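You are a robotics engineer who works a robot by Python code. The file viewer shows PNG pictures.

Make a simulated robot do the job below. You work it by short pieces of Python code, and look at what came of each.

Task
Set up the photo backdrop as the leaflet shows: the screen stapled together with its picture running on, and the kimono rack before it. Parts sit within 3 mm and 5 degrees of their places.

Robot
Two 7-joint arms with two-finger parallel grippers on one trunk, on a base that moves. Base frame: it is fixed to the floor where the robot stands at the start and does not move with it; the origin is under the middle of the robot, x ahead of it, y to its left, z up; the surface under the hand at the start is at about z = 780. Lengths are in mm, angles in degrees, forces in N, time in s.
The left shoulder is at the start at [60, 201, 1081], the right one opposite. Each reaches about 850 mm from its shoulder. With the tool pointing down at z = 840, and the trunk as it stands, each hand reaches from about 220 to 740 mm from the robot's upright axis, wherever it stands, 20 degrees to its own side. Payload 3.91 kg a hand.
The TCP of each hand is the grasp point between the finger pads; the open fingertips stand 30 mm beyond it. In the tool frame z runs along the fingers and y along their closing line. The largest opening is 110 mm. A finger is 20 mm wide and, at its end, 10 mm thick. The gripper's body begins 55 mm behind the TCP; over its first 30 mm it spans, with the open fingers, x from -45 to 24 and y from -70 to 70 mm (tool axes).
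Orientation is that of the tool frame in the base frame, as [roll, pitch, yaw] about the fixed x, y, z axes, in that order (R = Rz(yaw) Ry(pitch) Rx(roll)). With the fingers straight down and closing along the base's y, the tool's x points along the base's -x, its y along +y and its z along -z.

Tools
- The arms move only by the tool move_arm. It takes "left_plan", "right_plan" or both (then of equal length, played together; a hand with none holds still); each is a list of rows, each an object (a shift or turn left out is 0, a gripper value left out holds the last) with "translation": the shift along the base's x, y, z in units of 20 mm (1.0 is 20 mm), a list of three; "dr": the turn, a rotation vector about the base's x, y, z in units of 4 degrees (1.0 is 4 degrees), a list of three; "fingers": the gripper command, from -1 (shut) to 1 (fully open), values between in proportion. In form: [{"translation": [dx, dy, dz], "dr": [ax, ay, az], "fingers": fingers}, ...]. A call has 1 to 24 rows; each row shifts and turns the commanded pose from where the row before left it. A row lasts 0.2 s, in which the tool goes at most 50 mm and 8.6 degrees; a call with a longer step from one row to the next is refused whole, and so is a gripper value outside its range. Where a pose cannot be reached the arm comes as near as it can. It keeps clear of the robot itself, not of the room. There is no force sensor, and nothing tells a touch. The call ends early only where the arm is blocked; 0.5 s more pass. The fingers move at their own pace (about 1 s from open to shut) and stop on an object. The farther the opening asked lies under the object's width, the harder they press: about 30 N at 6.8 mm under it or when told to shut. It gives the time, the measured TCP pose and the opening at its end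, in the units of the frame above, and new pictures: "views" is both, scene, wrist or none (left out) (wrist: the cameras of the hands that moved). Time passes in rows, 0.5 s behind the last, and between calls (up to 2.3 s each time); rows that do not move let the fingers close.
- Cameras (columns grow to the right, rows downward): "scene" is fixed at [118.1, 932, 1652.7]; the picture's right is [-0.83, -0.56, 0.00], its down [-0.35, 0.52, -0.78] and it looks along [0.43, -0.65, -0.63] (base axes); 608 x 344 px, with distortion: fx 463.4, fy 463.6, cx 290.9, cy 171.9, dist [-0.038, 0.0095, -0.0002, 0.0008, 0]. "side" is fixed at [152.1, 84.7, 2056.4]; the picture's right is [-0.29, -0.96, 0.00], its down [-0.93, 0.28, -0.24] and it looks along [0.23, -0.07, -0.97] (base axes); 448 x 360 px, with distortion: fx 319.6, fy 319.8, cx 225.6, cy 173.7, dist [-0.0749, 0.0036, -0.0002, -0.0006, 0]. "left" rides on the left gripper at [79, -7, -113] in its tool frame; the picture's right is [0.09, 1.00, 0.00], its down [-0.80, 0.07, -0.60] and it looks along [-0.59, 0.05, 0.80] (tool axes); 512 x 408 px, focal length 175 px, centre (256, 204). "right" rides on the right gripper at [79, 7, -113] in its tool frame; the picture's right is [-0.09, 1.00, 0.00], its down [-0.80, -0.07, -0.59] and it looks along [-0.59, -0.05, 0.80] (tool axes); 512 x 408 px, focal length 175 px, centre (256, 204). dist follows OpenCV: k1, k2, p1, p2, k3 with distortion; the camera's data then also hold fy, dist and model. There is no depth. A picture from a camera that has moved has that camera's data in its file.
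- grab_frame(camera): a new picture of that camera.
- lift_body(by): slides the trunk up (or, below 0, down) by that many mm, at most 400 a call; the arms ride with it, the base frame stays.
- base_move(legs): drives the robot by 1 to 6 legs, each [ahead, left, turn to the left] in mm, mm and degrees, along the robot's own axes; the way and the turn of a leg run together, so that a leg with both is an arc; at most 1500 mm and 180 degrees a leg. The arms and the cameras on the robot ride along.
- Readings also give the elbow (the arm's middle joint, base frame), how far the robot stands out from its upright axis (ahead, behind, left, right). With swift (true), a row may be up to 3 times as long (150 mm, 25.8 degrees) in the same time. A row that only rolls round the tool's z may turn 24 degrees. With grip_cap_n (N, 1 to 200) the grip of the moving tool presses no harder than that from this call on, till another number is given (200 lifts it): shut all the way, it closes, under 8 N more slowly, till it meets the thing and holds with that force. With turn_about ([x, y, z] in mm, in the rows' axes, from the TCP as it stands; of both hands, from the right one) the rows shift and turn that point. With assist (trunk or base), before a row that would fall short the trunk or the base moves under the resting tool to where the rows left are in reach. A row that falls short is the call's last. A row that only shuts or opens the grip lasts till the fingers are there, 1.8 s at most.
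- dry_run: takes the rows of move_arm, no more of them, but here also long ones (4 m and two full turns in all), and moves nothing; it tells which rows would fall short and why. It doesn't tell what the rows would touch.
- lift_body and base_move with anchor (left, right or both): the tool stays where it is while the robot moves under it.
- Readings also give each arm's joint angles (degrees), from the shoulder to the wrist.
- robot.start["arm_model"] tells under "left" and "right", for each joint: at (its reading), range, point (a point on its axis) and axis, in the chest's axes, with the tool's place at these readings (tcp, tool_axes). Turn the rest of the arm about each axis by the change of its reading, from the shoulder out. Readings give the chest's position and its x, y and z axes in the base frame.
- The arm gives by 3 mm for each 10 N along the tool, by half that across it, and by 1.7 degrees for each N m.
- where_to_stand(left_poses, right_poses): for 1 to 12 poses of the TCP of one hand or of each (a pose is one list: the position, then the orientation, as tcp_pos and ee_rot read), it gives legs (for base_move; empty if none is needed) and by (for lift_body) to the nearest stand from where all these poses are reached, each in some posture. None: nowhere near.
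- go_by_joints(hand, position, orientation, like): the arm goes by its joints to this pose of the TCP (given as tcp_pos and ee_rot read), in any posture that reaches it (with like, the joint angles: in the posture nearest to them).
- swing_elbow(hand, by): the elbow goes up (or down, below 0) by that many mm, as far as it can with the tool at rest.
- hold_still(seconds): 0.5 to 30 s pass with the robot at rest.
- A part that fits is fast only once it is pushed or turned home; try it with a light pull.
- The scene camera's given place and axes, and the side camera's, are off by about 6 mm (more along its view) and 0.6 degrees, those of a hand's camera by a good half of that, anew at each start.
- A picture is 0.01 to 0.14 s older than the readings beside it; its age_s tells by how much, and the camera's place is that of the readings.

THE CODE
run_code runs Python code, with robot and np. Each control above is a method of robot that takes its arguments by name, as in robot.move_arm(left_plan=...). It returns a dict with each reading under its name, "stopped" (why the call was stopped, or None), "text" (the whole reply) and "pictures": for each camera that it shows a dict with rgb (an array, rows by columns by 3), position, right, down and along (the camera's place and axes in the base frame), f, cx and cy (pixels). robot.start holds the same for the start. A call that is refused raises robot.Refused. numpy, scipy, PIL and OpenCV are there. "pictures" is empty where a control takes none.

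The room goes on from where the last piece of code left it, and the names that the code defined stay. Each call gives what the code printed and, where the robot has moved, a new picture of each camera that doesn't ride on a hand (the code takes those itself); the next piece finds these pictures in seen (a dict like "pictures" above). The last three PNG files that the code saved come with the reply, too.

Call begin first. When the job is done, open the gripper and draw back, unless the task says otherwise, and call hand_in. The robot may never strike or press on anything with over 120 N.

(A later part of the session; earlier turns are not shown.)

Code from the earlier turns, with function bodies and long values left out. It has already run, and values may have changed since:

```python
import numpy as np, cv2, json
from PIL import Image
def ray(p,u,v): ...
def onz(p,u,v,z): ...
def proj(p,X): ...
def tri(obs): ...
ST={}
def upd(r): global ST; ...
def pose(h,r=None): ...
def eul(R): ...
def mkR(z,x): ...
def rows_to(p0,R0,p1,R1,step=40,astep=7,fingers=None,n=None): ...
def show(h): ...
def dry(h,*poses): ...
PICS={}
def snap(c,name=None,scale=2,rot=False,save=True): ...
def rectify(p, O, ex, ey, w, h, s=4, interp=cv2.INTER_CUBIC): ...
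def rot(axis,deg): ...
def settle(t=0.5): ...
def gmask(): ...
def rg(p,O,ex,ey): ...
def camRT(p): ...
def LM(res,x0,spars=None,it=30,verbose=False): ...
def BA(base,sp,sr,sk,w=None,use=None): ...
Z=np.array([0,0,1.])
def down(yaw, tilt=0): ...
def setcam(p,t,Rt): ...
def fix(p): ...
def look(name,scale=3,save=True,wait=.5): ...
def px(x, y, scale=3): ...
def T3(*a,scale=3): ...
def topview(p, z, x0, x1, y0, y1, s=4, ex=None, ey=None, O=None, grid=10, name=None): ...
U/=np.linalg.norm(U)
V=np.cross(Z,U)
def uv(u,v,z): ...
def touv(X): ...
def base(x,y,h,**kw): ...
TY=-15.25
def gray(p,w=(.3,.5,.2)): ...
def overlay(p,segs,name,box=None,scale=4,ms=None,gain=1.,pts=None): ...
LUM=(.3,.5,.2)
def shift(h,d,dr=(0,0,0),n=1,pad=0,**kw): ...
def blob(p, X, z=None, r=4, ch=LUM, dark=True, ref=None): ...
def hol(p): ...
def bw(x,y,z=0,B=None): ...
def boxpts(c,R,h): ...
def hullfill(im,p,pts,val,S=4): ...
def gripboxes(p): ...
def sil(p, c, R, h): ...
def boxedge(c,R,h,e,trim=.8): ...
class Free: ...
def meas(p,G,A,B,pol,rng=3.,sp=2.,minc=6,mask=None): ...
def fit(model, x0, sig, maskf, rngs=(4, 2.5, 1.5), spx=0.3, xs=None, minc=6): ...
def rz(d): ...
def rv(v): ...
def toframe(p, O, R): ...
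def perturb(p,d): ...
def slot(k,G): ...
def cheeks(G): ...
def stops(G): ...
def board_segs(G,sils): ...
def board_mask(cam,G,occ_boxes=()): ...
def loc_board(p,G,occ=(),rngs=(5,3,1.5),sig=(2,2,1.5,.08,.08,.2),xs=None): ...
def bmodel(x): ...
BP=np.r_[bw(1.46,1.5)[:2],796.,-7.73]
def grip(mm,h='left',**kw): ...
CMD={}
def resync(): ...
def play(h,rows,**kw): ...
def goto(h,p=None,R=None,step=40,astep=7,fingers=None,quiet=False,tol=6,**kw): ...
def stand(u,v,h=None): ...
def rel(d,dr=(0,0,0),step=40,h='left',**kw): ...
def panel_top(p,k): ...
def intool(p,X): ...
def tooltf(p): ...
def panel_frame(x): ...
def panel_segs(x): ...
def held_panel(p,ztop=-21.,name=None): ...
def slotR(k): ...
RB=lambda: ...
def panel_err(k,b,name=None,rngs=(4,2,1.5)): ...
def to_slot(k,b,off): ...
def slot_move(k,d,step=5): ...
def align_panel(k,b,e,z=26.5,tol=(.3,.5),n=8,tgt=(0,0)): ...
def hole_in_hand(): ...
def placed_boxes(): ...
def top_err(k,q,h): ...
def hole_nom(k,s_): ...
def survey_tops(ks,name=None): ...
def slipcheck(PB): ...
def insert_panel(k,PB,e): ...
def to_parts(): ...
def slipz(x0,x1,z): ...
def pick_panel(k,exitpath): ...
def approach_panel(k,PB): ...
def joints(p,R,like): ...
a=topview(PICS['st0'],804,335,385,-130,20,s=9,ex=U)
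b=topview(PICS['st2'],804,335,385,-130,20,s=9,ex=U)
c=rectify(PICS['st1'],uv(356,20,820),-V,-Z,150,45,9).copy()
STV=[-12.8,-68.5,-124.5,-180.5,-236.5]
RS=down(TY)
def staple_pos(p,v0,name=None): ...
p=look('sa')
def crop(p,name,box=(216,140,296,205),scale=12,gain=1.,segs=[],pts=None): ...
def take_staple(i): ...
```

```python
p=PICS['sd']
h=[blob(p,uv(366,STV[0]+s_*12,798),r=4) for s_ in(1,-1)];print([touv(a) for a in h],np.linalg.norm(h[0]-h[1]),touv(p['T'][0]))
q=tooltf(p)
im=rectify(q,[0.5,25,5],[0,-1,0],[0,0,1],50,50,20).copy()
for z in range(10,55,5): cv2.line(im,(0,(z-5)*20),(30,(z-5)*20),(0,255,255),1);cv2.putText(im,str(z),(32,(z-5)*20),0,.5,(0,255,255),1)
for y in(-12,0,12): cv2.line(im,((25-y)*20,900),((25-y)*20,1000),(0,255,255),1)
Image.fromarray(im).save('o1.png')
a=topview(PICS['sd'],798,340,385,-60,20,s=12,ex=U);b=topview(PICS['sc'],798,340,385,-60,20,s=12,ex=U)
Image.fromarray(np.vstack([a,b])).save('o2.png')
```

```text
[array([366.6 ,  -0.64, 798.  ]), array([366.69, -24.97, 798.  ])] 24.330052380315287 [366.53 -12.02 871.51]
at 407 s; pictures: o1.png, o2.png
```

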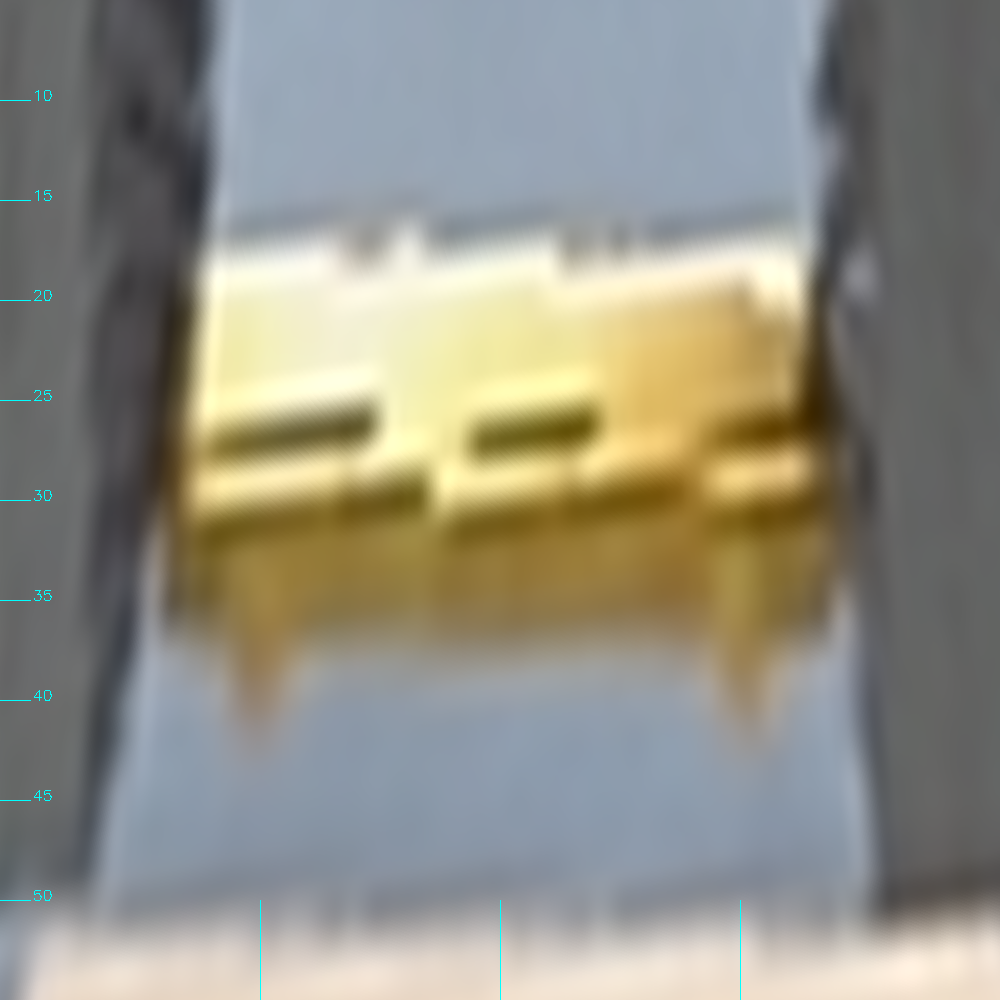

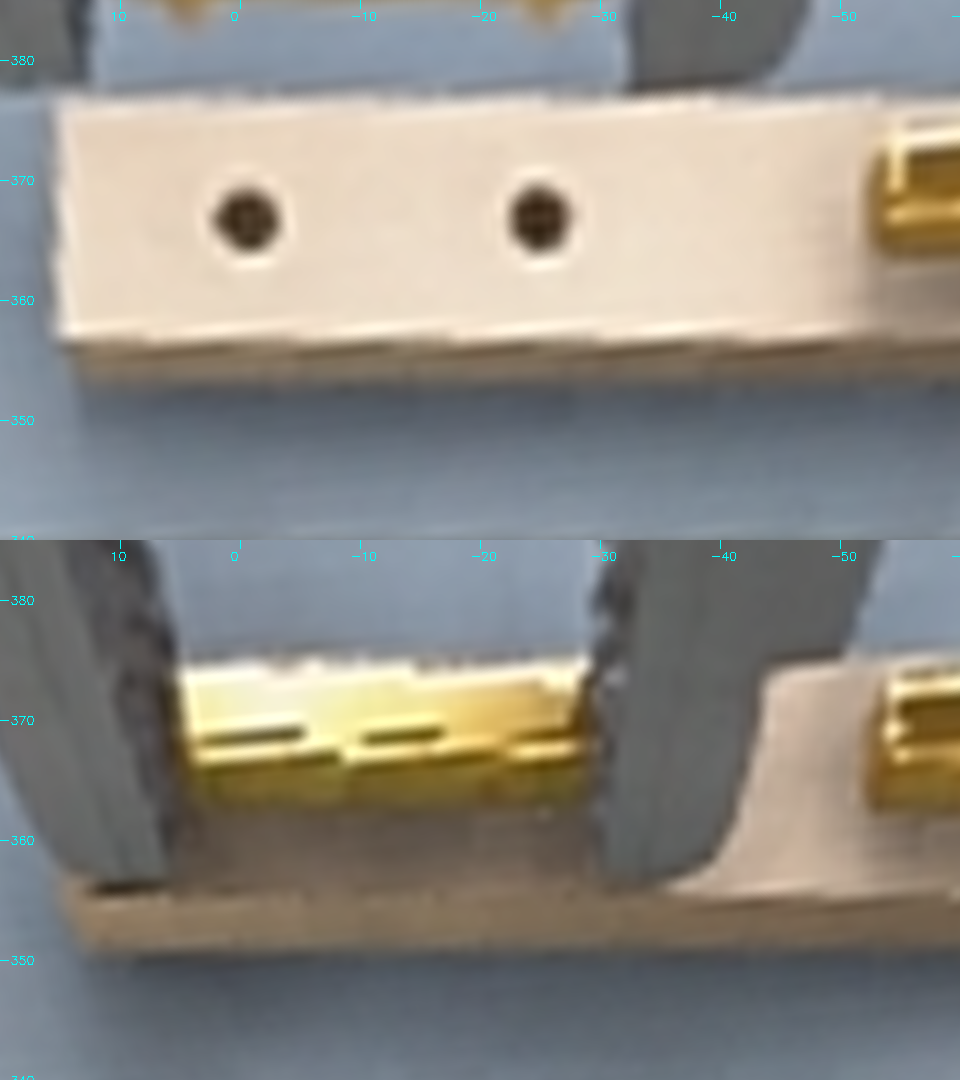

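```python
TIP=np.array([.3,-.1,42.7]);ZP=1054.5
RJ=down(BP[3])
def joint_nom(j): return bw(*((hole_nom(j,-1)+hole_nom(j+1,1))/2))
def joint_err(j,name=None,off=(0,0,0)):
    p=look('jj',save=False);hs=[]
    for k,s_ in((j,-1),(j+1,1)):
        n=bw(*hole_nom(k,s_))+off;n[2]=ZP;hs.append(blob(p,n,r=4.4))
    t,R=p['T'];tip=t+R@TIP;m=(hs[0]+hs[1])/2;d=hs[0]-hs[1]
    e=RB().T@(tip-m);yaw=np.degrees(np.arctan2(*(R.T@d)[:2]))
    print('tip-holes (back,left,up)',e,'sep %.2f yaw %.1f'%(np.linalg.norm(d),yaw),'holes off nominal',RB().T@(m-joint_nom(j)))
    if name: crop(p,name,box=(196,115,316,205),scale=9,gain=1.5,pts=hs+[t+R@(TIP+[0,s_*12.1,0]) for s_ in(1,-1)])
    return e,yaw,m
def carry_to_board(v=430,u=-70):
    goto('left',uv(380,0,1150),RS,step=30,quiet=True)
    stand(u,v,-45)
def over(X,h): 
    return X+Z*h-RJ@TIP
carry_to_board()
goto('left',over(joint_nom(5),50),RJ,step=30);goto('left',over(joint_nom(5),12),RJ,step=15)
e,yaw,m=joint_err(5,'o1')
```

```text
stand [-67.16 427.07] -46.4 tcp [ 521.23  558.72 1150.3 ]
left [ 650.6  248.2 1146. ] [-179.7    0.   172.3] gap 33.0 J [ 17  18  -6  78 -17  76  34] t 415.1
left [ 651.   247.8 1107.4] [-179.8    0.   172.3] gap 33.0 J [ 18  20  -7  82 -17  70  34] t 416.2
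tip-holes (back,left,up) [-1.45  0.35 10.99] sep 24.24 yaw -0.5 holes off nominal [ 0.89 -0.34  0.5 ]
at 417 s; pictures: scene, side, o1.png
```

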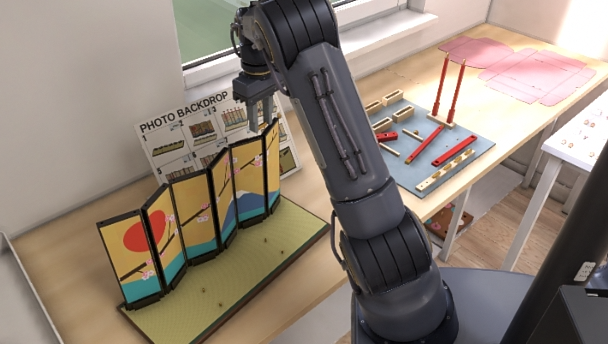

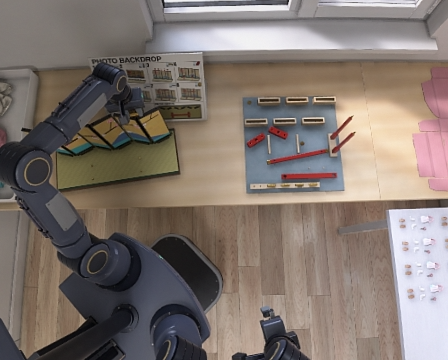

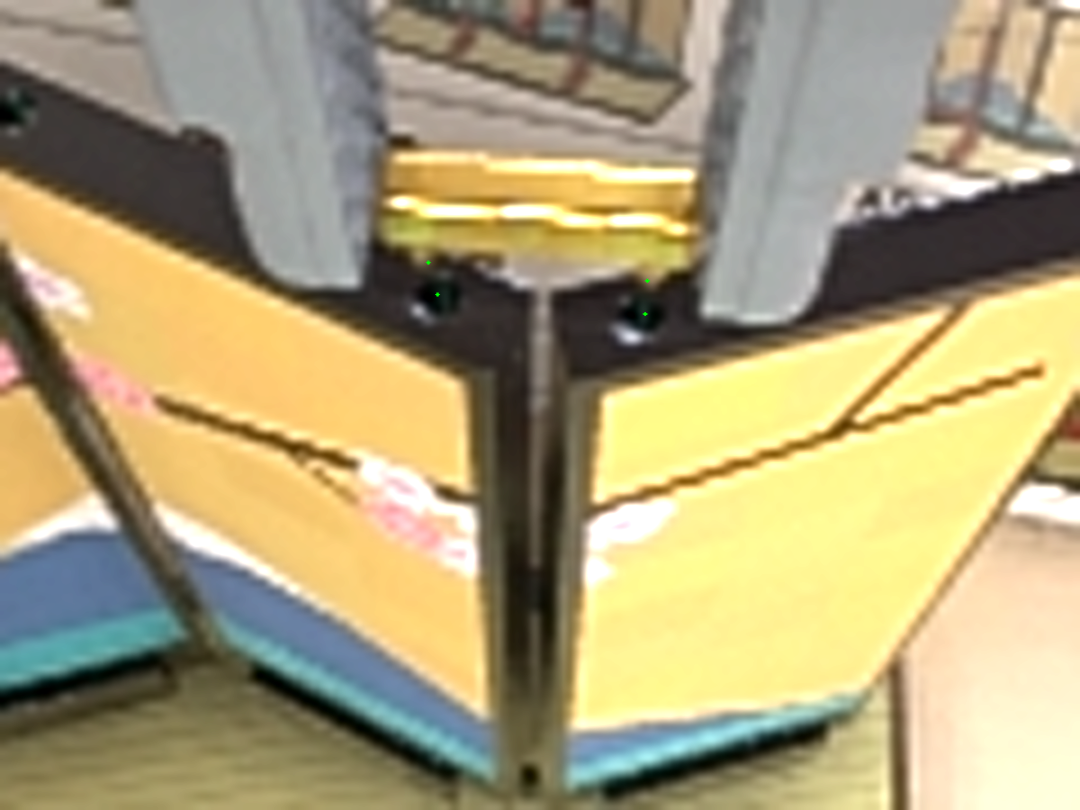

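```python
def hole_c(p,X,r=3.9):
    X=blob(p,X,r=4.4)
    q=dict(p);q['rgb']=gray(p,LUM).astype(np.float32)
    for it in range(5):
        im=rectify(q,X+np.array([-6,-6,0]),[1,0,0],[0,1,0],12,12,6,cv2.INTER_LINEAR)
        gx,gy=np.meshgrid((np.arange(72)+.5)/6-6,(np.arange(72)+.5)/6-6);rr=np.hypot(gx,gy)
        bg=np.median(im[(rr>r)&(rr<4.8)]);lo=im[rr<r].min()
        m=((abs(im-bg)>.45*(bg-lo))&(rr<r)).astype(np.uint8)
        pts=cv2.findNonZero(m)
        hull=np.zeros_like(m);cv2.fillConvexPoly(hull,cv2.convexHull(pts),1)
        w=(hull+((bg-im>.45*(bg-lo))&(rr<r))*.7)
        X=X+np.array([(w*gx).sum(),(w*gy).sum(),0])/w.sum()
    return X
def joint_err(j,name=None,off=(0,0,0)):
    p=look('jj',save=False);hs=[]
    for k,s_ in((j,-1),(j+1,1)):
        n=bw(*hole_nom(k,s_))+off;n[2]=ZP;hs.append(hole_c(p,n))
    t,R=p['T'];tip=t+R@TIP;m=(hs[0]+hs[1])/2;d=hs[0]-hs[1]
    e=RB().T@(tip-m);yaw=np.degrees(np.arctan2(*(R.T@d)[:2]))
    print('tip-holes (back,left,up)',e,'sep %.2f yaw %.1f'%(np.linalg.norm(d),yaw),'holes off nominal',RB().T@(m-joint_nom(j)))
    if name: crop(p,name,box=(216,135,296,195),scale=12,gain=1.7,pts=hs+[t+R@(TIP+[0,s_*12.1,0]) for s_ in(1,-1)])
    return e,yaw,m
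def align_staple(j,H=9):
    for i in range(8):
        e,yaw,m=joint_err(j,'o1')
        assert np.abs(e[:2]).max()<5
        if np.abs(e[:2]).max()<.45 and abs(e[2]-H)<1.5 and abs(yaw)<2: return e
        rel(RB()@np.array([-e[0],-e[1],H-e[2]])*(1 if i==0 else .8),dr=(0,0,yaw if abs(yaw)>1.5 else 0),step=5)
    raise RuntimeError('no align')
e=align_staple(5)
rel([0,0,-e[2]+1],step=3);p=look('j1',save=False);print(touv(p['T'][0]))
rel([0,0,-4],step=2);p=look('j2',save=False);print(touv(p['T'][0]))
Image.fromarray(np.hstack([crop(PICS[n],None,box=(216,135,296,205),scale=9,gain=1.7) for n in('j1','j2')])).save('o2.png')
```

```text
tip-holes (back,left,up) [-0.85 -0.26 10.99] sep 24.01 yaw -2.5 holes off nominal [0.29 0.26 0.5 ]
tip-holes (back,left,up) [-0.56 -0.03  9.14] sep 24.04 yaw 3.6 holes off nominal [1.36 0.06 0.5 ]
tip-holes (back,left,up) [1.16 0.23 8.74] sep 23.96 yaw -0.7 holes off nominal [-0.02  0.41  0.5 ]
tip-holes (back,left,up) [-1.69 -0.13  9.59] sep 23.93 yaw -0.8 holes off nominal [ 0.98 -0.07  0.5 ]
tip-holes (back,left,up) [ 0.7  -0.35  8.57] sep 23.39 yaw -2.7 holes off nominal [-0.7   0.02  0.5 ]
tip-holes (back,left,up) [0.19 0.56 8.47] sep 23.53 yaw 1.2 holes off nominal [0.62 0.51 0.5 ]
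tip-holes (back,left,up) [-1.06  0.31  8.98] sep 24.03 yaw 2.6 holes off nominal [ 1.16 -0.98  0.5 ]
tip-holes (back,left,up) [-0.16 -0.16  8.64] sep 23.83 yaw -0.6 holes off nominal [ 0.62 -0.32  0.5 ]
[ 563.63  409.15 1098.43]
[ 563.78  409.93 1095.05]
at 428 s; pictures: scene, side, o1.png, o2.png
```

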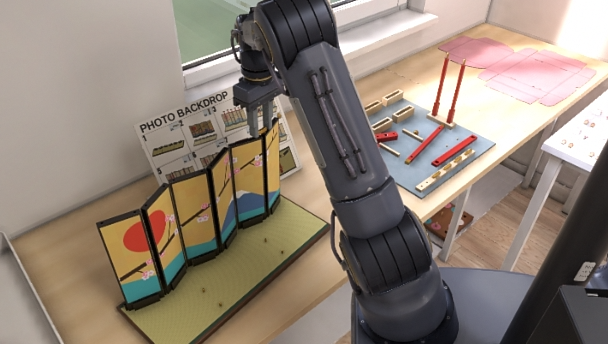

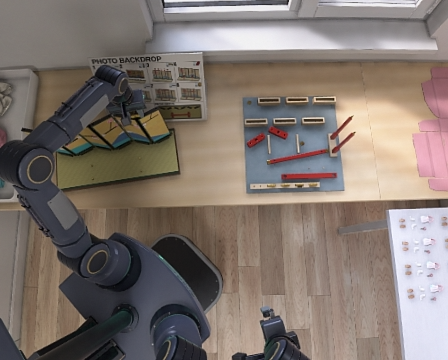

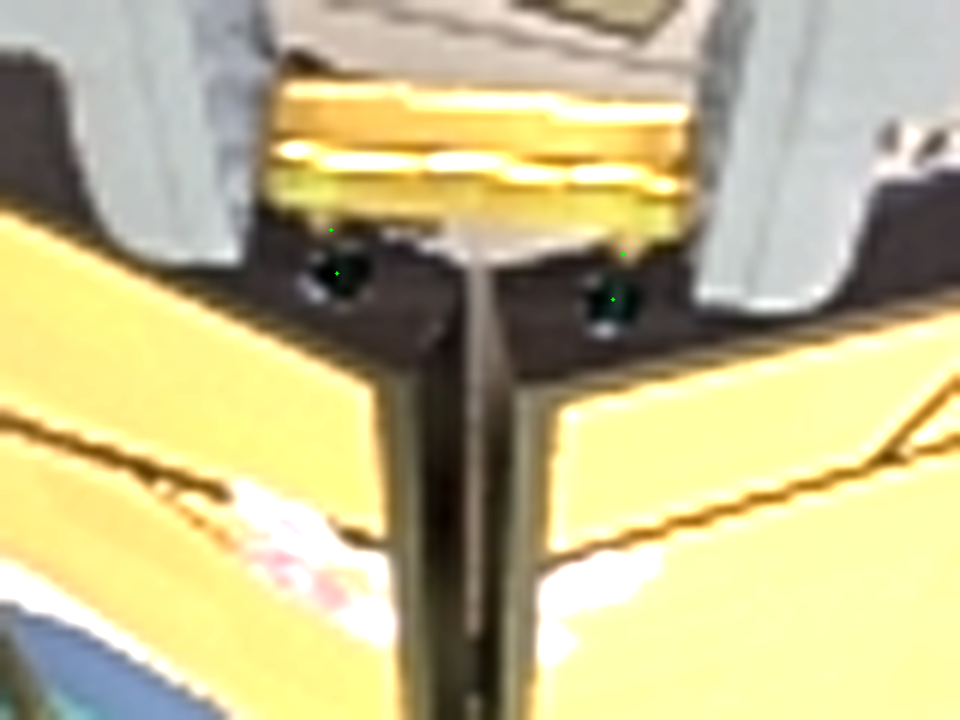

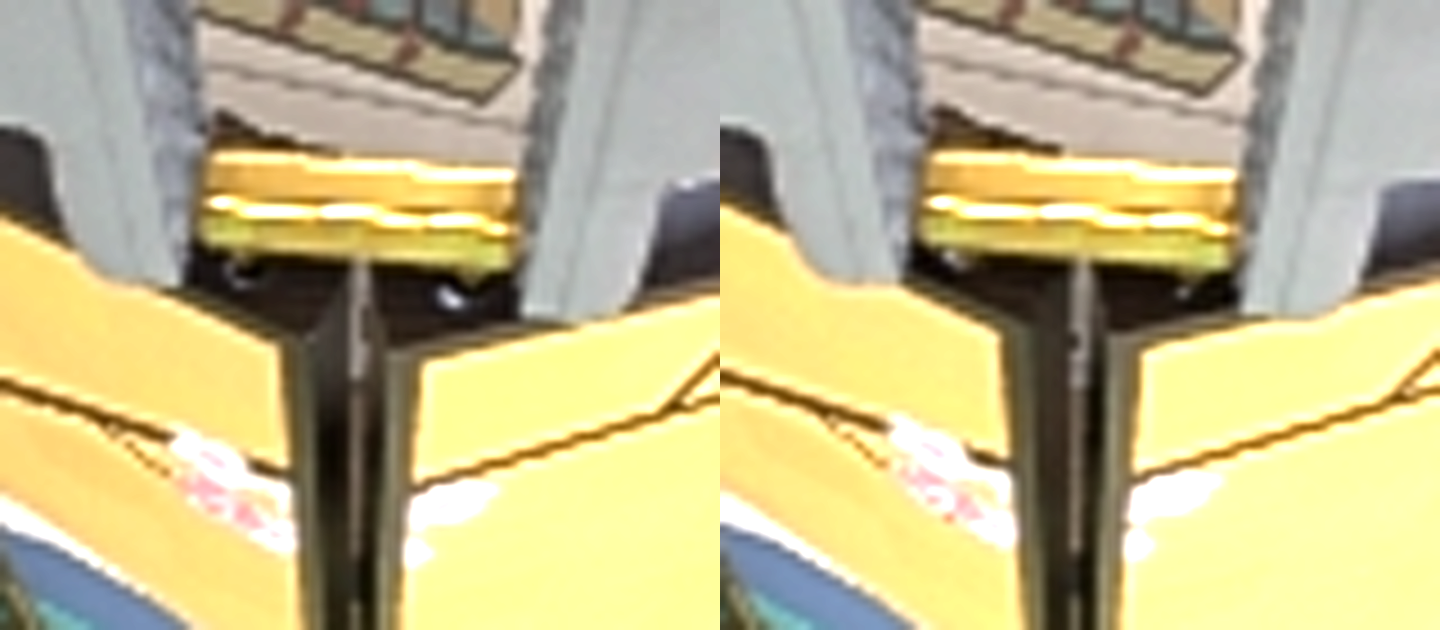

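```python
ims=[]
for dz in(-5,-4,-2,-2):
    rel([0,0,dz],step=2,tol=9);p=look('j3',save=False);print(touv(p['T'][0]),CMD['left'][0]-p['T'][0]);ims.append(crop(p,None,box=(216,135,296,205),scale=7,gain=1.5))
Image.fromarray(np.vstack([np.hstack(ims[:2]),np.hstack(ims[2:])])).save('o2.png')
```

```text
[ 562.31  408.15 1089.8 ] [3.16 0.44 0.68]
[ 562.32  408.16 1089.73] [ 3.15  0.43 -3.25]
[ 562.98  408.75 1089.36] [ 2.36  0.03 -4.88]
[ 564.18  408.91 1087.9 ] [ 1.15  0.19 -5.42]
at 433 s; pictures: scene, side, o2.png
```

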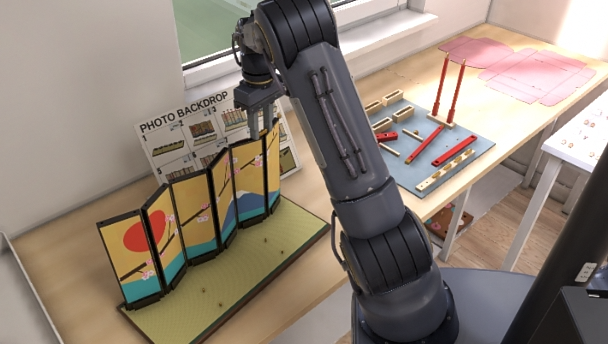

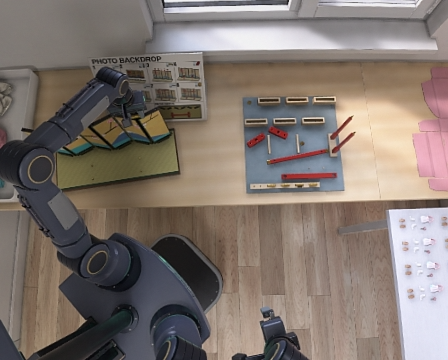

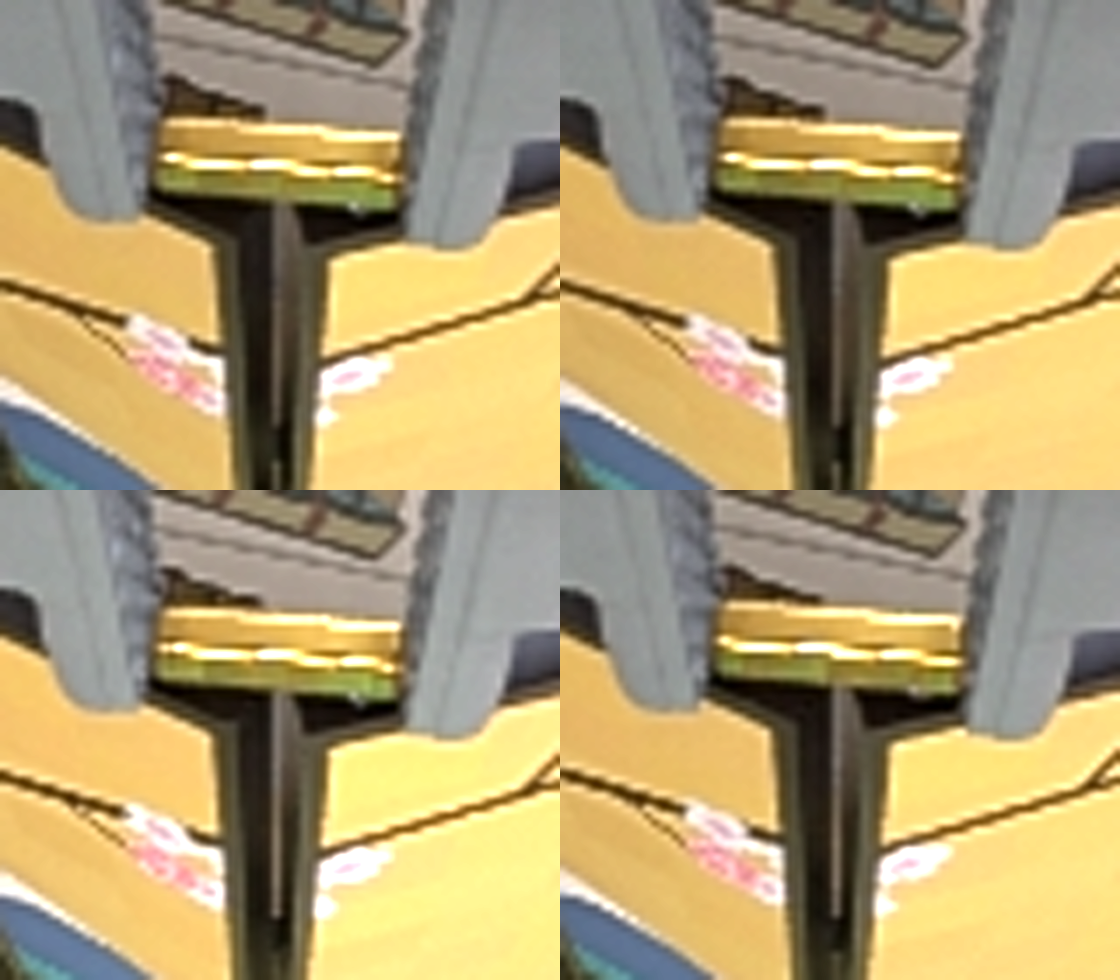

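```python
rel([0,0,4.5],step=2,tol=9);grip(46);p=look('j4',save=False);rel([0,0,40],step=20)
J=joint_nom(5)
goto('left',J+RB()@[-70,0,70],down(BP[3],0),fingers=1,quiet=True)
goto('left',J+RB()@[-48,0,25],down(BP[3],55));p=look('j5')
def frontview(p,J,name,w=80,s=12,up=25,dn=20,gain=1.5):
    im=rectify(p,J+RB()@[0,w/2,up],-RB()[:,1],-Z,w,up+dn,s);im=np.clip(im*gain,0,255).astype(np.uint8)
    for z in range(-dn+5,up,5): cv2.line(im,(0,(up-z)*s),(30,(up-z)*s),(0,255,255),1);cv2.putText(im,str(z),(32,(up-z)*s),0,.5,(0,255,255),1)
    if name: Image.fromarray(im).save(name+'.png')
    return im
frontview(p,J,'o1');print(RB().T@(p['position']-J))
```

```text
gap 46.1
left [ 602.   252.9 1078.9] [-179.9   54.9  172.4] gap 110.1 J [   1   13  -10  130 -112   50  133] t 439.2
[-188.41   -7.75   24.63]
at 440 s; pictures: scene, side, j5.png, o1.png
```

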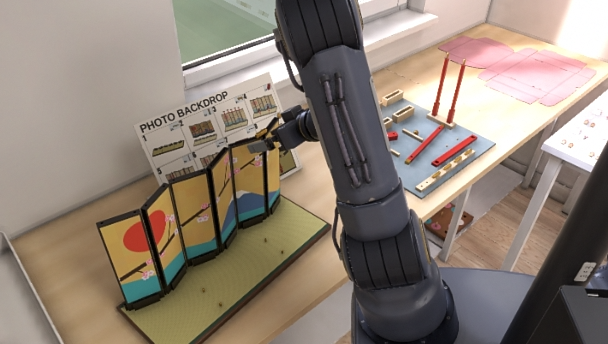

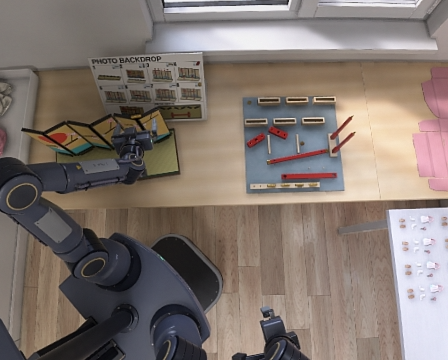

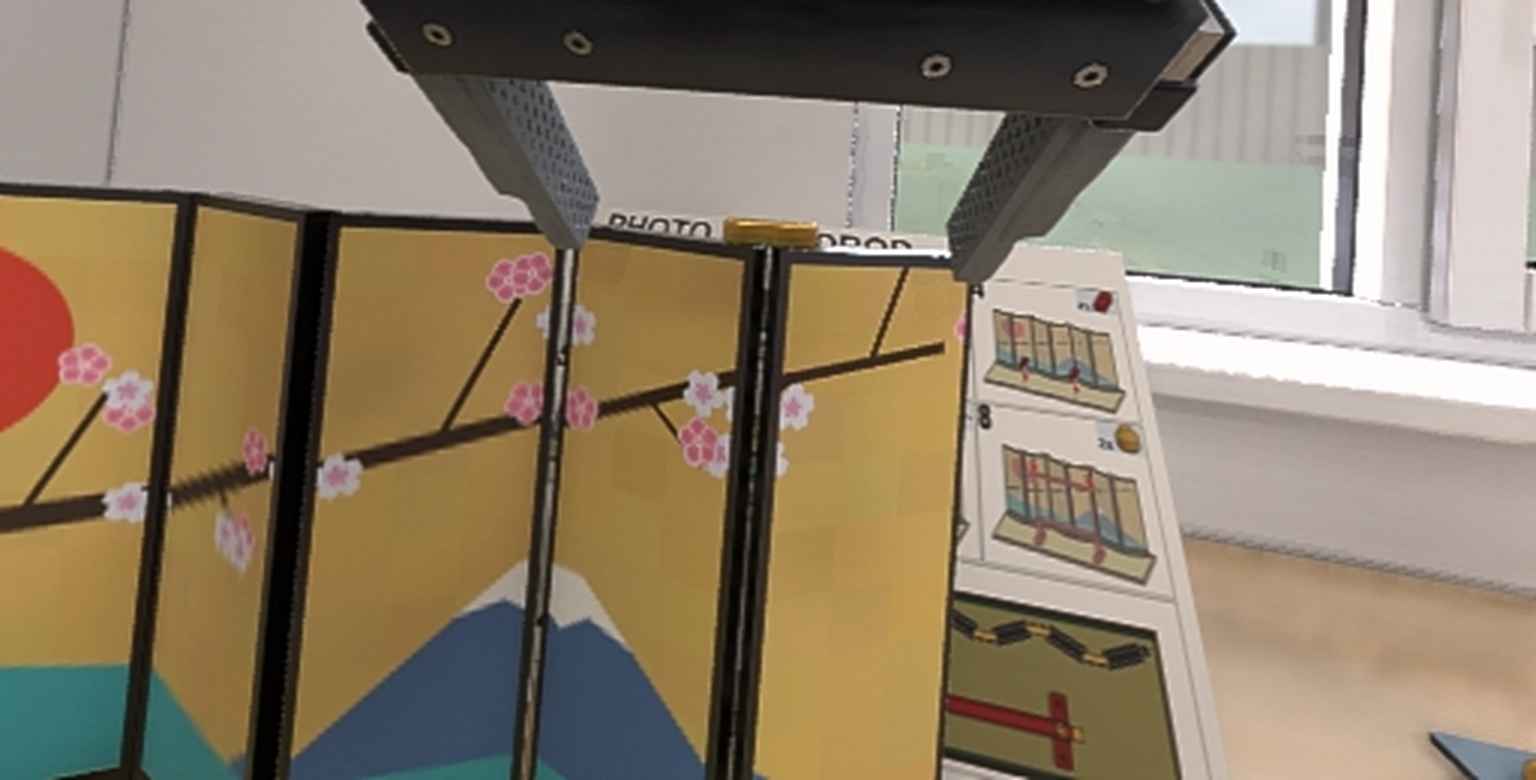

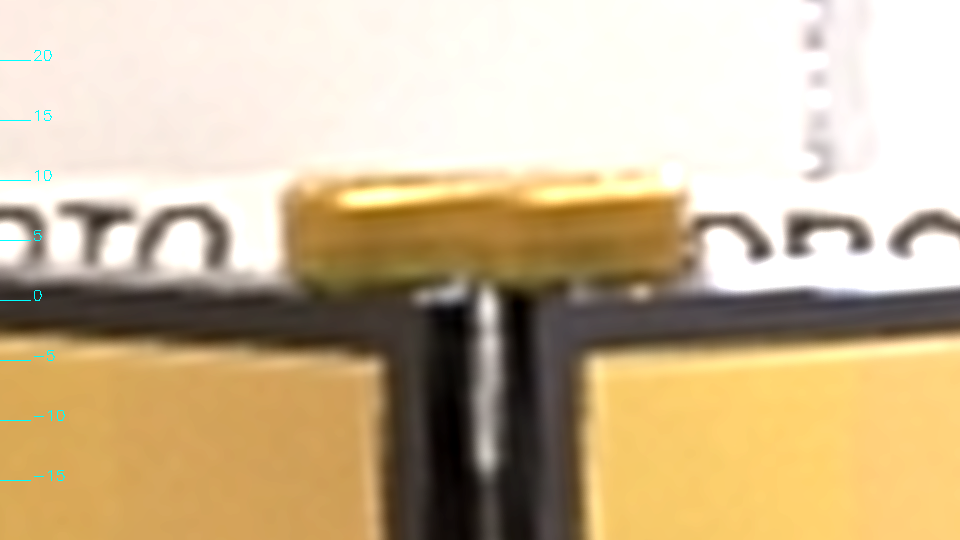

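```python
stand(-150,400,-45)
Pv=J+RB()@[55,0,52];Rv=down(BP[3],75)
dry('left',(J+RB()@[-60,0,60],Rv),(Pv,Rv))
goto('left',J+RB()@[-60,0,60],Rv);goto('left',Pv,Rv,step=25);p=look('j6')
frontview(p,J,'o1',w=60,s=20,up=15,dn=10);print(RB().T@(p['position']-J))
```

```text
stand [-148.78  400.26] -46.1 tcp [ 433.04  376.1  1079.2 ]
every row is in reach
left [ 592.1  252.3 1114.6] [-179.3   74.8  173.2] gap 110.1 J [   7   18  -14  126 -138   60  149] t 442.2
left [ 707.8  238.3 1106.6] [-179.3   74.7  173.1] gap 110.1 J [  16   28  -16  104 -143   46  148] t 443.6
[-73.51  -8.95   5.79]
at 444 s; pictures: scene, side, j6.png, o1.png
```

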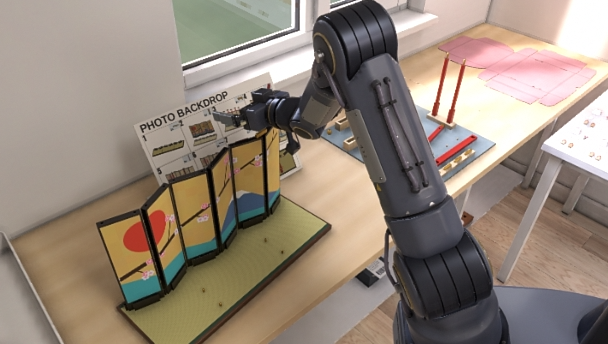

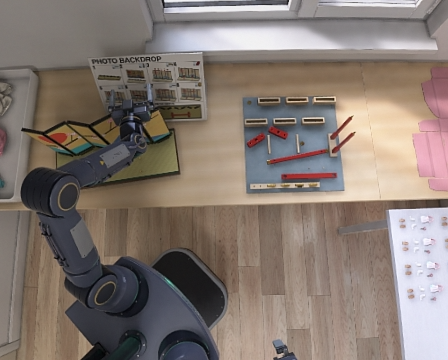

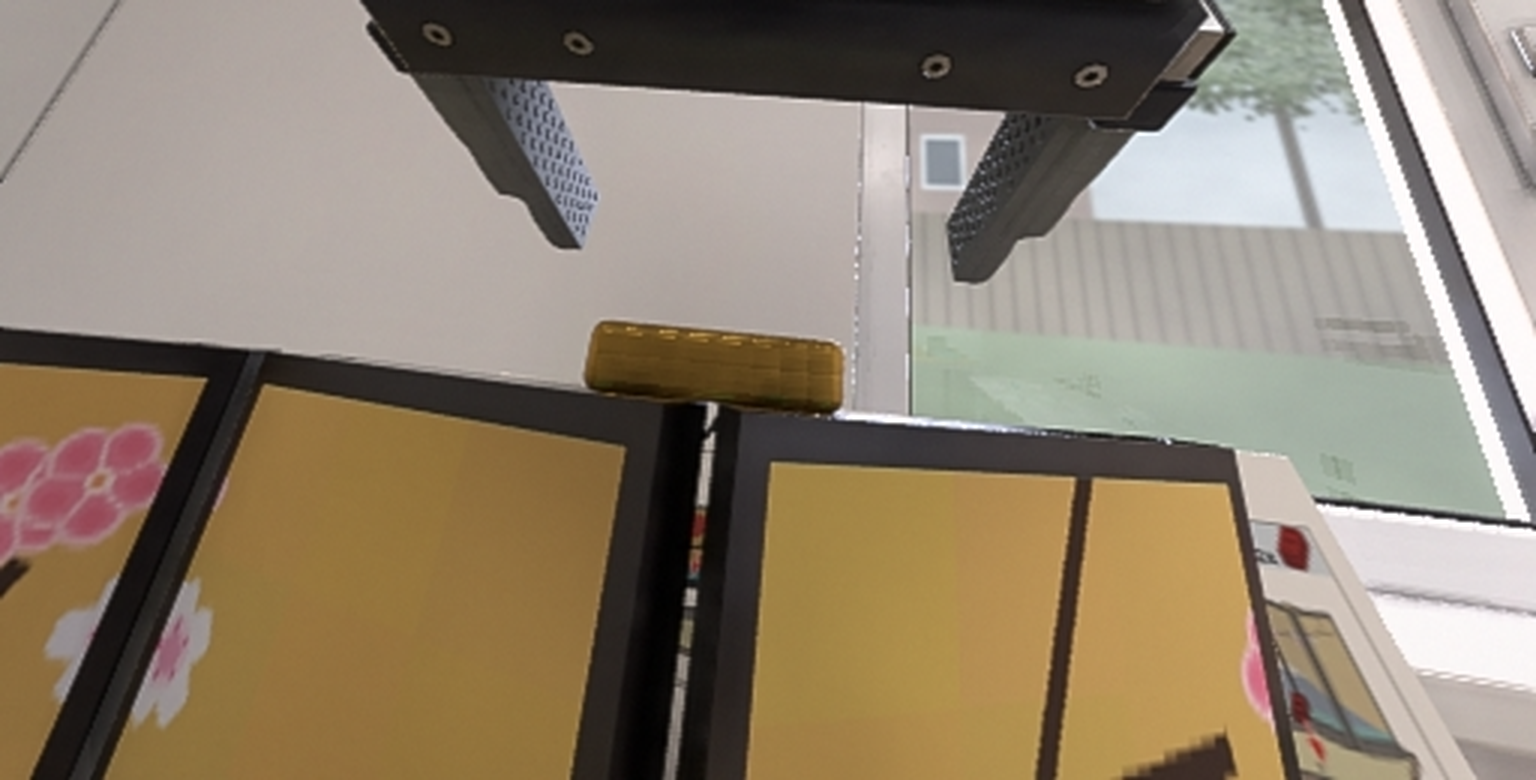

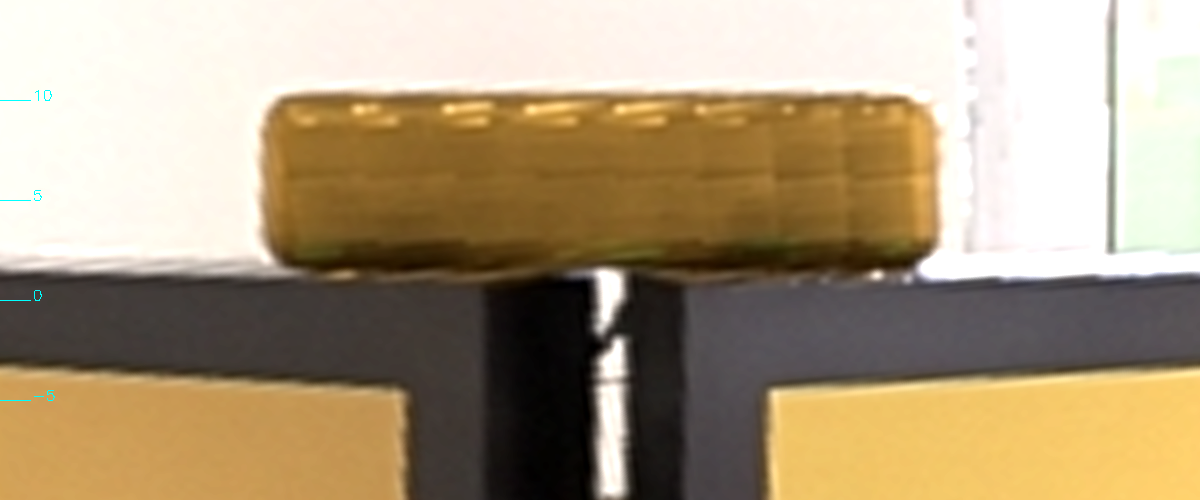

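```python
ZP=1055.2
hole_c=lambda p,n:blob(p,n,r=4.4)
def align_staple(j,H=9):
    for i in range(8):
        e,yaw,m=joint_err(j,'o1');e[0]+=.3
        assert np.abs(e[:2]).max()<5
        if np.abs(e[:2]).max()<.55 and abs(e[2]-H)<1.5 and abs(yaw)<2.5: return e
        rel(RB()@np.array([-e[0],-e[1],H-e[2]])*(1 if i==0 else .7),dr=(0,0,yaw*.7 if abs(yaw)>2 else 0),step=5)
    raise RuntimeError('no align')
def fetch_staple(i):
    x0,y0,_=ST['robot x, y, heading'];r=touv(np.array([x0,y0,0]))
    goto('left',uv(r[0]+570,r[1]+120,1150),RS,fingers=44/55-1,quiet=True)
    stand(-200,-140,-45)
    goto('left',uv(367,STV[i],1000),RS,quiet=True);goto('left',uv(367,STV[i],875),RS,quiet=True);goto('left',uv(367,STV[i],845),RS,step=15)
    p=look('sa',save=False);take_staple(i)
    rel([0,0,120])
def staple_inhand(name='sd'):
    p=PICS[name];q=tooltf(p)
    im=rectify(q,[0.3,25,5],[0,-1,0],[0,0,1],50,50,10).copy()
    for z in range(10,55,5): cv2.line(im,(0,(z-5)*10),(30,(z-5)*10),(0,255,255),1);cv2.putText(im,str(z),(32,(z-5)*10),0,.4,(0,255,255),1)
    for y in(-12,0,12): cv2.line(im,((25-y)*10,450),((25-y)*10,500),(0,255,255),1)
    return im
REFST=staple_inhand()
goto('left',J+RB()@[-60,0,70],Rv,step=25);goto('left',J+RB()@[-60,0,100],RJ)
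fetch_staple(1);carry_to_board()
goto('left',over(joint_nom(4),50),RJ,step=30);goto('left',over(joint_nom(4),13),RJ,step=15)
e=align_staple(4)
Image.fromarray(np.hstack([REFST,staple_inhand(),staple_inhand('jj')])).save('o2.png')
```

```text
left [ 593.4  254.7 1123.3] [-179.3   74.8  173.1] gap 110.1 J [   8   17  -12  126 -137   60  146] t 445.6
left [ 592.9  254.8 1154.1] [179.9  -0.1 172.3] gap 110.1 J [ 20  20  -6  73 -16  79  30] t 448.2
stand [-208.98 -141.01] -45.8 tcp [ 361.34  -17.6  1149.5 ]
left [ 336.1 -163.3  846.9] [-179.9    0.   164.7] gap 43.6 J [ 34  40 -13 105 -16  23  17] t 456.5
staple u 365.1666666666667 v -69.33333333333333 size 32.5 9.166666666666666 tcp [366.09 -68.91 847.01]
staple u 365.5 v -68.41666666666667 size 34.0 9.5 tcp [367.56 -70.04 828.43]
staple u 364.9166666666667 v -69.0 size 32.833333333333336 9.333333333333334 tcp [366.51 -68.26 829.94]
gap 32.9
[367.15 -68.   831.4 ]
stand [-67.46 426.26] -45.6 tcp [ 520.37  568.33 1150.6 ]
left [ 685.6  324.2 1147.2] [-179.8    0.   172. ] gap 32.9 J [ 23  15 -12  78 -14  76  21] t 472.7
left [ 682.6  325.1 1110. ] [-179.8    0.   172. ] gap 32.9 J [ 24  17 -13  82 -13  69  21] t 473.7
tip-holes (back,left,up) [ 0.3   1.2  12.55] sep 26.05 yaw 0.7 holes off nominal [ 0.16 -0.48  1.2 ]
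tip-holes (back,left,up) [-0.3   0.11  8.62] sep 26.48 yaw -0.5 holes off nominal [ 0.05 -0.8   1.2 ]
at 475 s; pictures: scene, side, o1.png, o2.png
```

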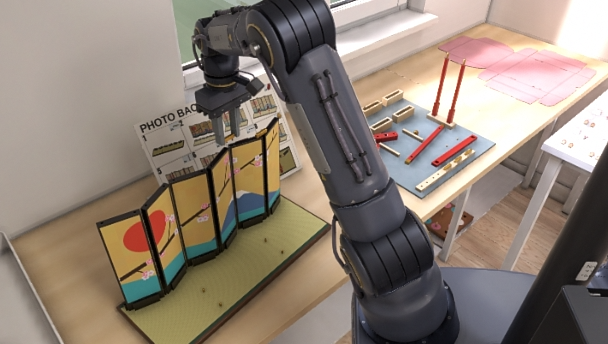

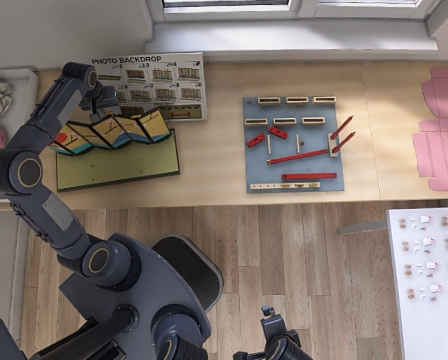

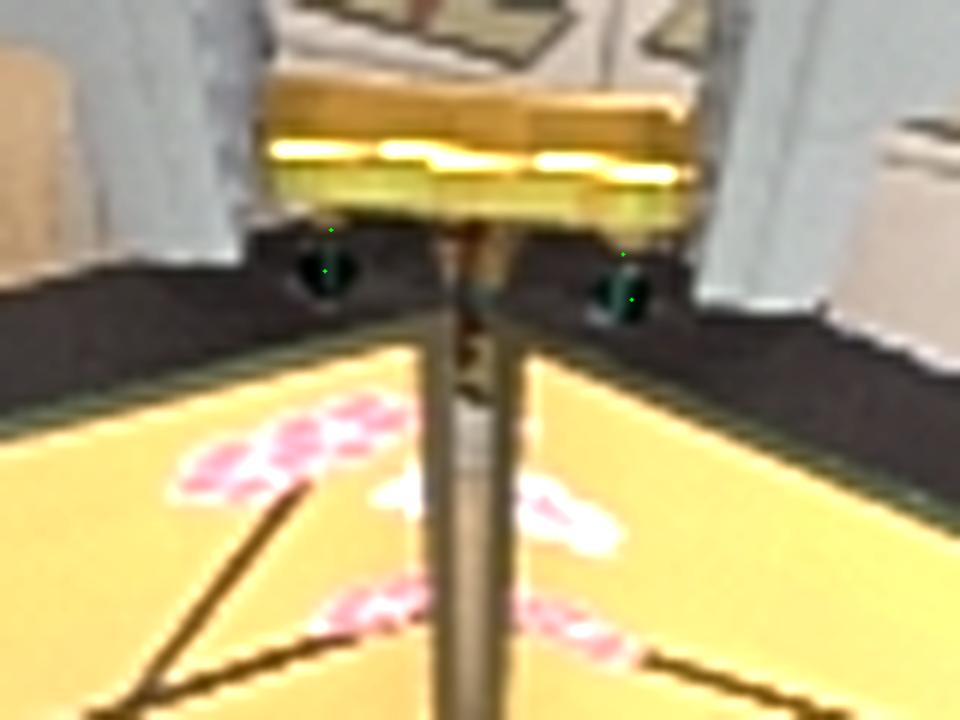

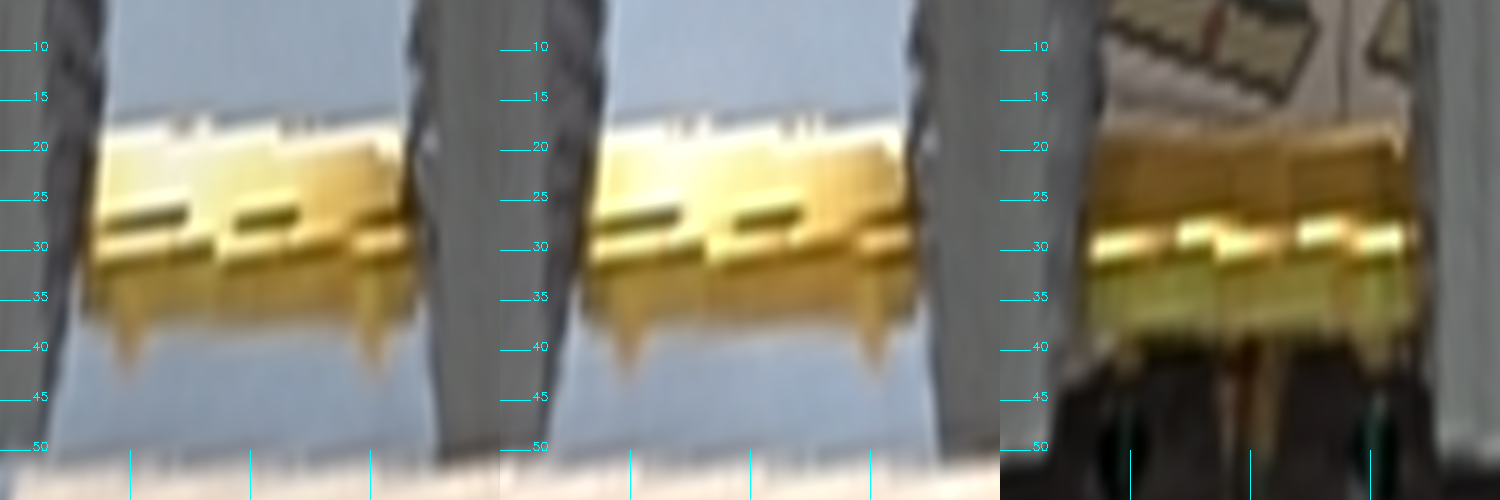

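```python
def tipz(p): return (p['T'][0]+p['T'][1]@TIP)[2]-ZP
def insert_staple(e,release=True):
    ims=[]
    for dz in(-e[2]+1,-4,-4,-3,-3):
        rel([0,0,dz],step=2.5,tol=9);p=look('j3',save=False);print('tip z %.1f'%tipz(p),'cmd-pos',CMD['left'][0]-p['T'][0]);ims.append(crop(p,None,box=(216,135,296,205),scale=6,gain=1.5))
        if CMD['left'][0][2]-p['T'][0][2]<-3 and tipz(p)>-4: 
            rel([0,0,6],step=3,tol=9);Image.fromarray(np.hstack(ims)).save('o2.png');raise RuntimeError('tips caught')
    Image.fromarray(np.vstack([np.hstack(ims[:3]),np.hstack(ims[2:])])).save('o2.png')
insert_staple(e)
for dz in(-1.5,5,2):
    rel([0,0,dz],step=2.5,tol=9);p=look('j3',save=False);print('tip z %.1f'%tipz(p),'cmd-pos',CMD['left'][0]-p['T'][0])
crop(p,'o1',box=(216,135,296,205),scale=6,gain=1.5);
```

```text
tip z 0.5 cmd-pos [-0.17 -1.39  0.15]
tip z -4.0 cmd-pos [-0.21 -2.36  0.61]
tip z -7.6 cmd-pos [-0.43 -1.34  0.21]
tip z -9.8 cmd-pos [-0.27 -1.08 -0.61]
tip z -9.8 cmd-pos [-0.45 -1.11 -3.56]
tip z -9.6 cmd-pos [-0.01 -0.4  -5.24]
tip z -9.9 cmd-pos [-1.2  -1.79 -0.  ]
tip z -7.3 cmd-pos [-1.52 -0.87 -0.55]
at 485 s; pictures: scene, side, o2.png, o1.png
```

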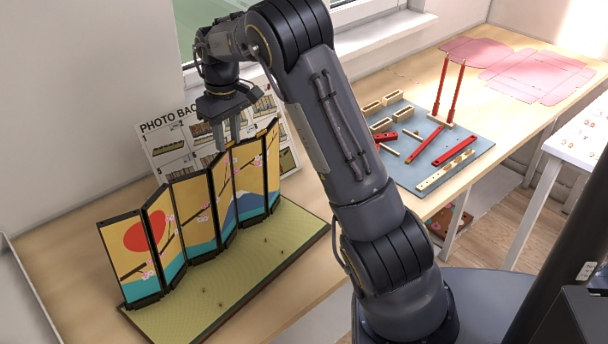

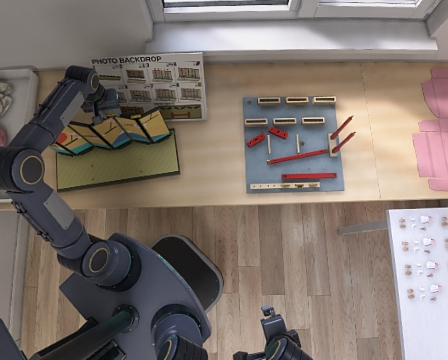

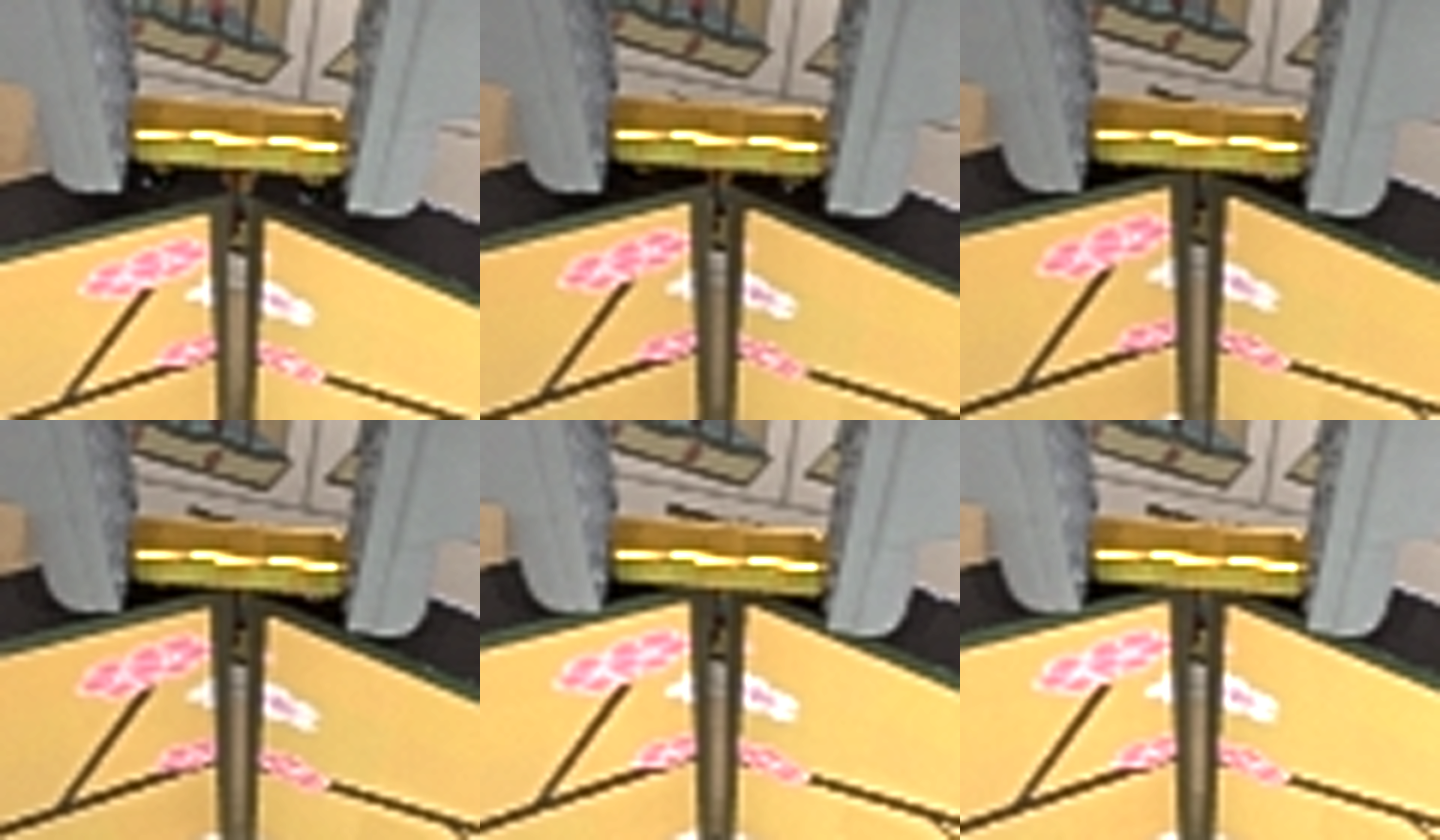

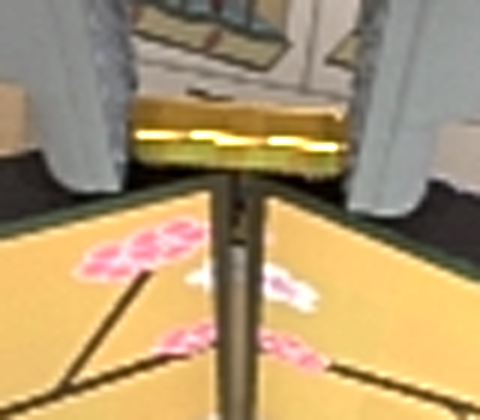

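```python
def finish_staple():
    p=look('j3',save=False);d=CMD['left'][0][2]-p['T'][0][2]
    if d<-1.5: rel([0,0,-d-1],step=2,tol=9)
    grip(46);rel([0,0,40],step=15);p=look('j4',save=False)
    return crop(p,None,box=(196,100,316,190),scale=6,gain=1.4)
rel([0,0,-5],step=2,tol=9);p=look('j3',save=False);print(tipz(p))
a=finish_staple()
def do_staple(i,j,v=430):
    fetch_staple(i);carry_to_board(v)
    goto('left',over(joint_nom(j),50),RJ,step=30,quiet=True);goto('left',over(joint_nom(j),13),RJ,step=15,quiet=True)
    e=align_staple(j)
    Image.fromarray(np.hstack([REFST,staple_inhand(),staple_inhand('jj')])).save('o3.png')
    return e
e=do_staple(2,3)
Image.fromarray(a).save('o2.png')
```

```text
-10.176197344545017
gap 45.6
stand [-193.   -142.57] -45.0 tcp [ 377.3   -11.49 1150.7 ]
left [ 322.4 -218.9  845.8] [179.9   0.  164.7] gap 43.8 J [ 24  42 -14 106 -20  23  30] t 499.1
staple u 365.0833333333333 v -125.33333333333333 size 32.833333333333336 9.333333333333334 tcp [ 367.68 -126.15  845.04]
staple u 365.6666666666667 v -125.75 size 33.333333333333336 9.5 tcp [ 366.81 -124.82  831.24]
staple u 365.4166666666667 v -125.16666666666667 size 33.5 9.666666666666666 tcp [ 365.73 -125.23  830.49]
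gap 33.0
[ 365.74 -123.94  830.49]
stand [-66.35 432.47] -45.1 tcp [ 507.38  567.69 1151.2 ]
tip-holes (back,left,up) [-0.44  1.49 11.84] sep 24.34 yaw -0.7 holes off nominal [ 1.2  -0.78  1.2 ]
tip-holes (back,left,up) [ 0.32 -1.33  8.75] sep 25.90 yaw -0.9 holes off nominal [0.24 0.55 1.2 ]
tip-holes (back,left,up) [-0.25  0.04  8.74] sep 24.77 yaw 0.0 holes off nominal [ 0.86 -0.57  1.2 ]
at 517 s; pictures: scene, side, o1.png, o3.png, o2.png
```

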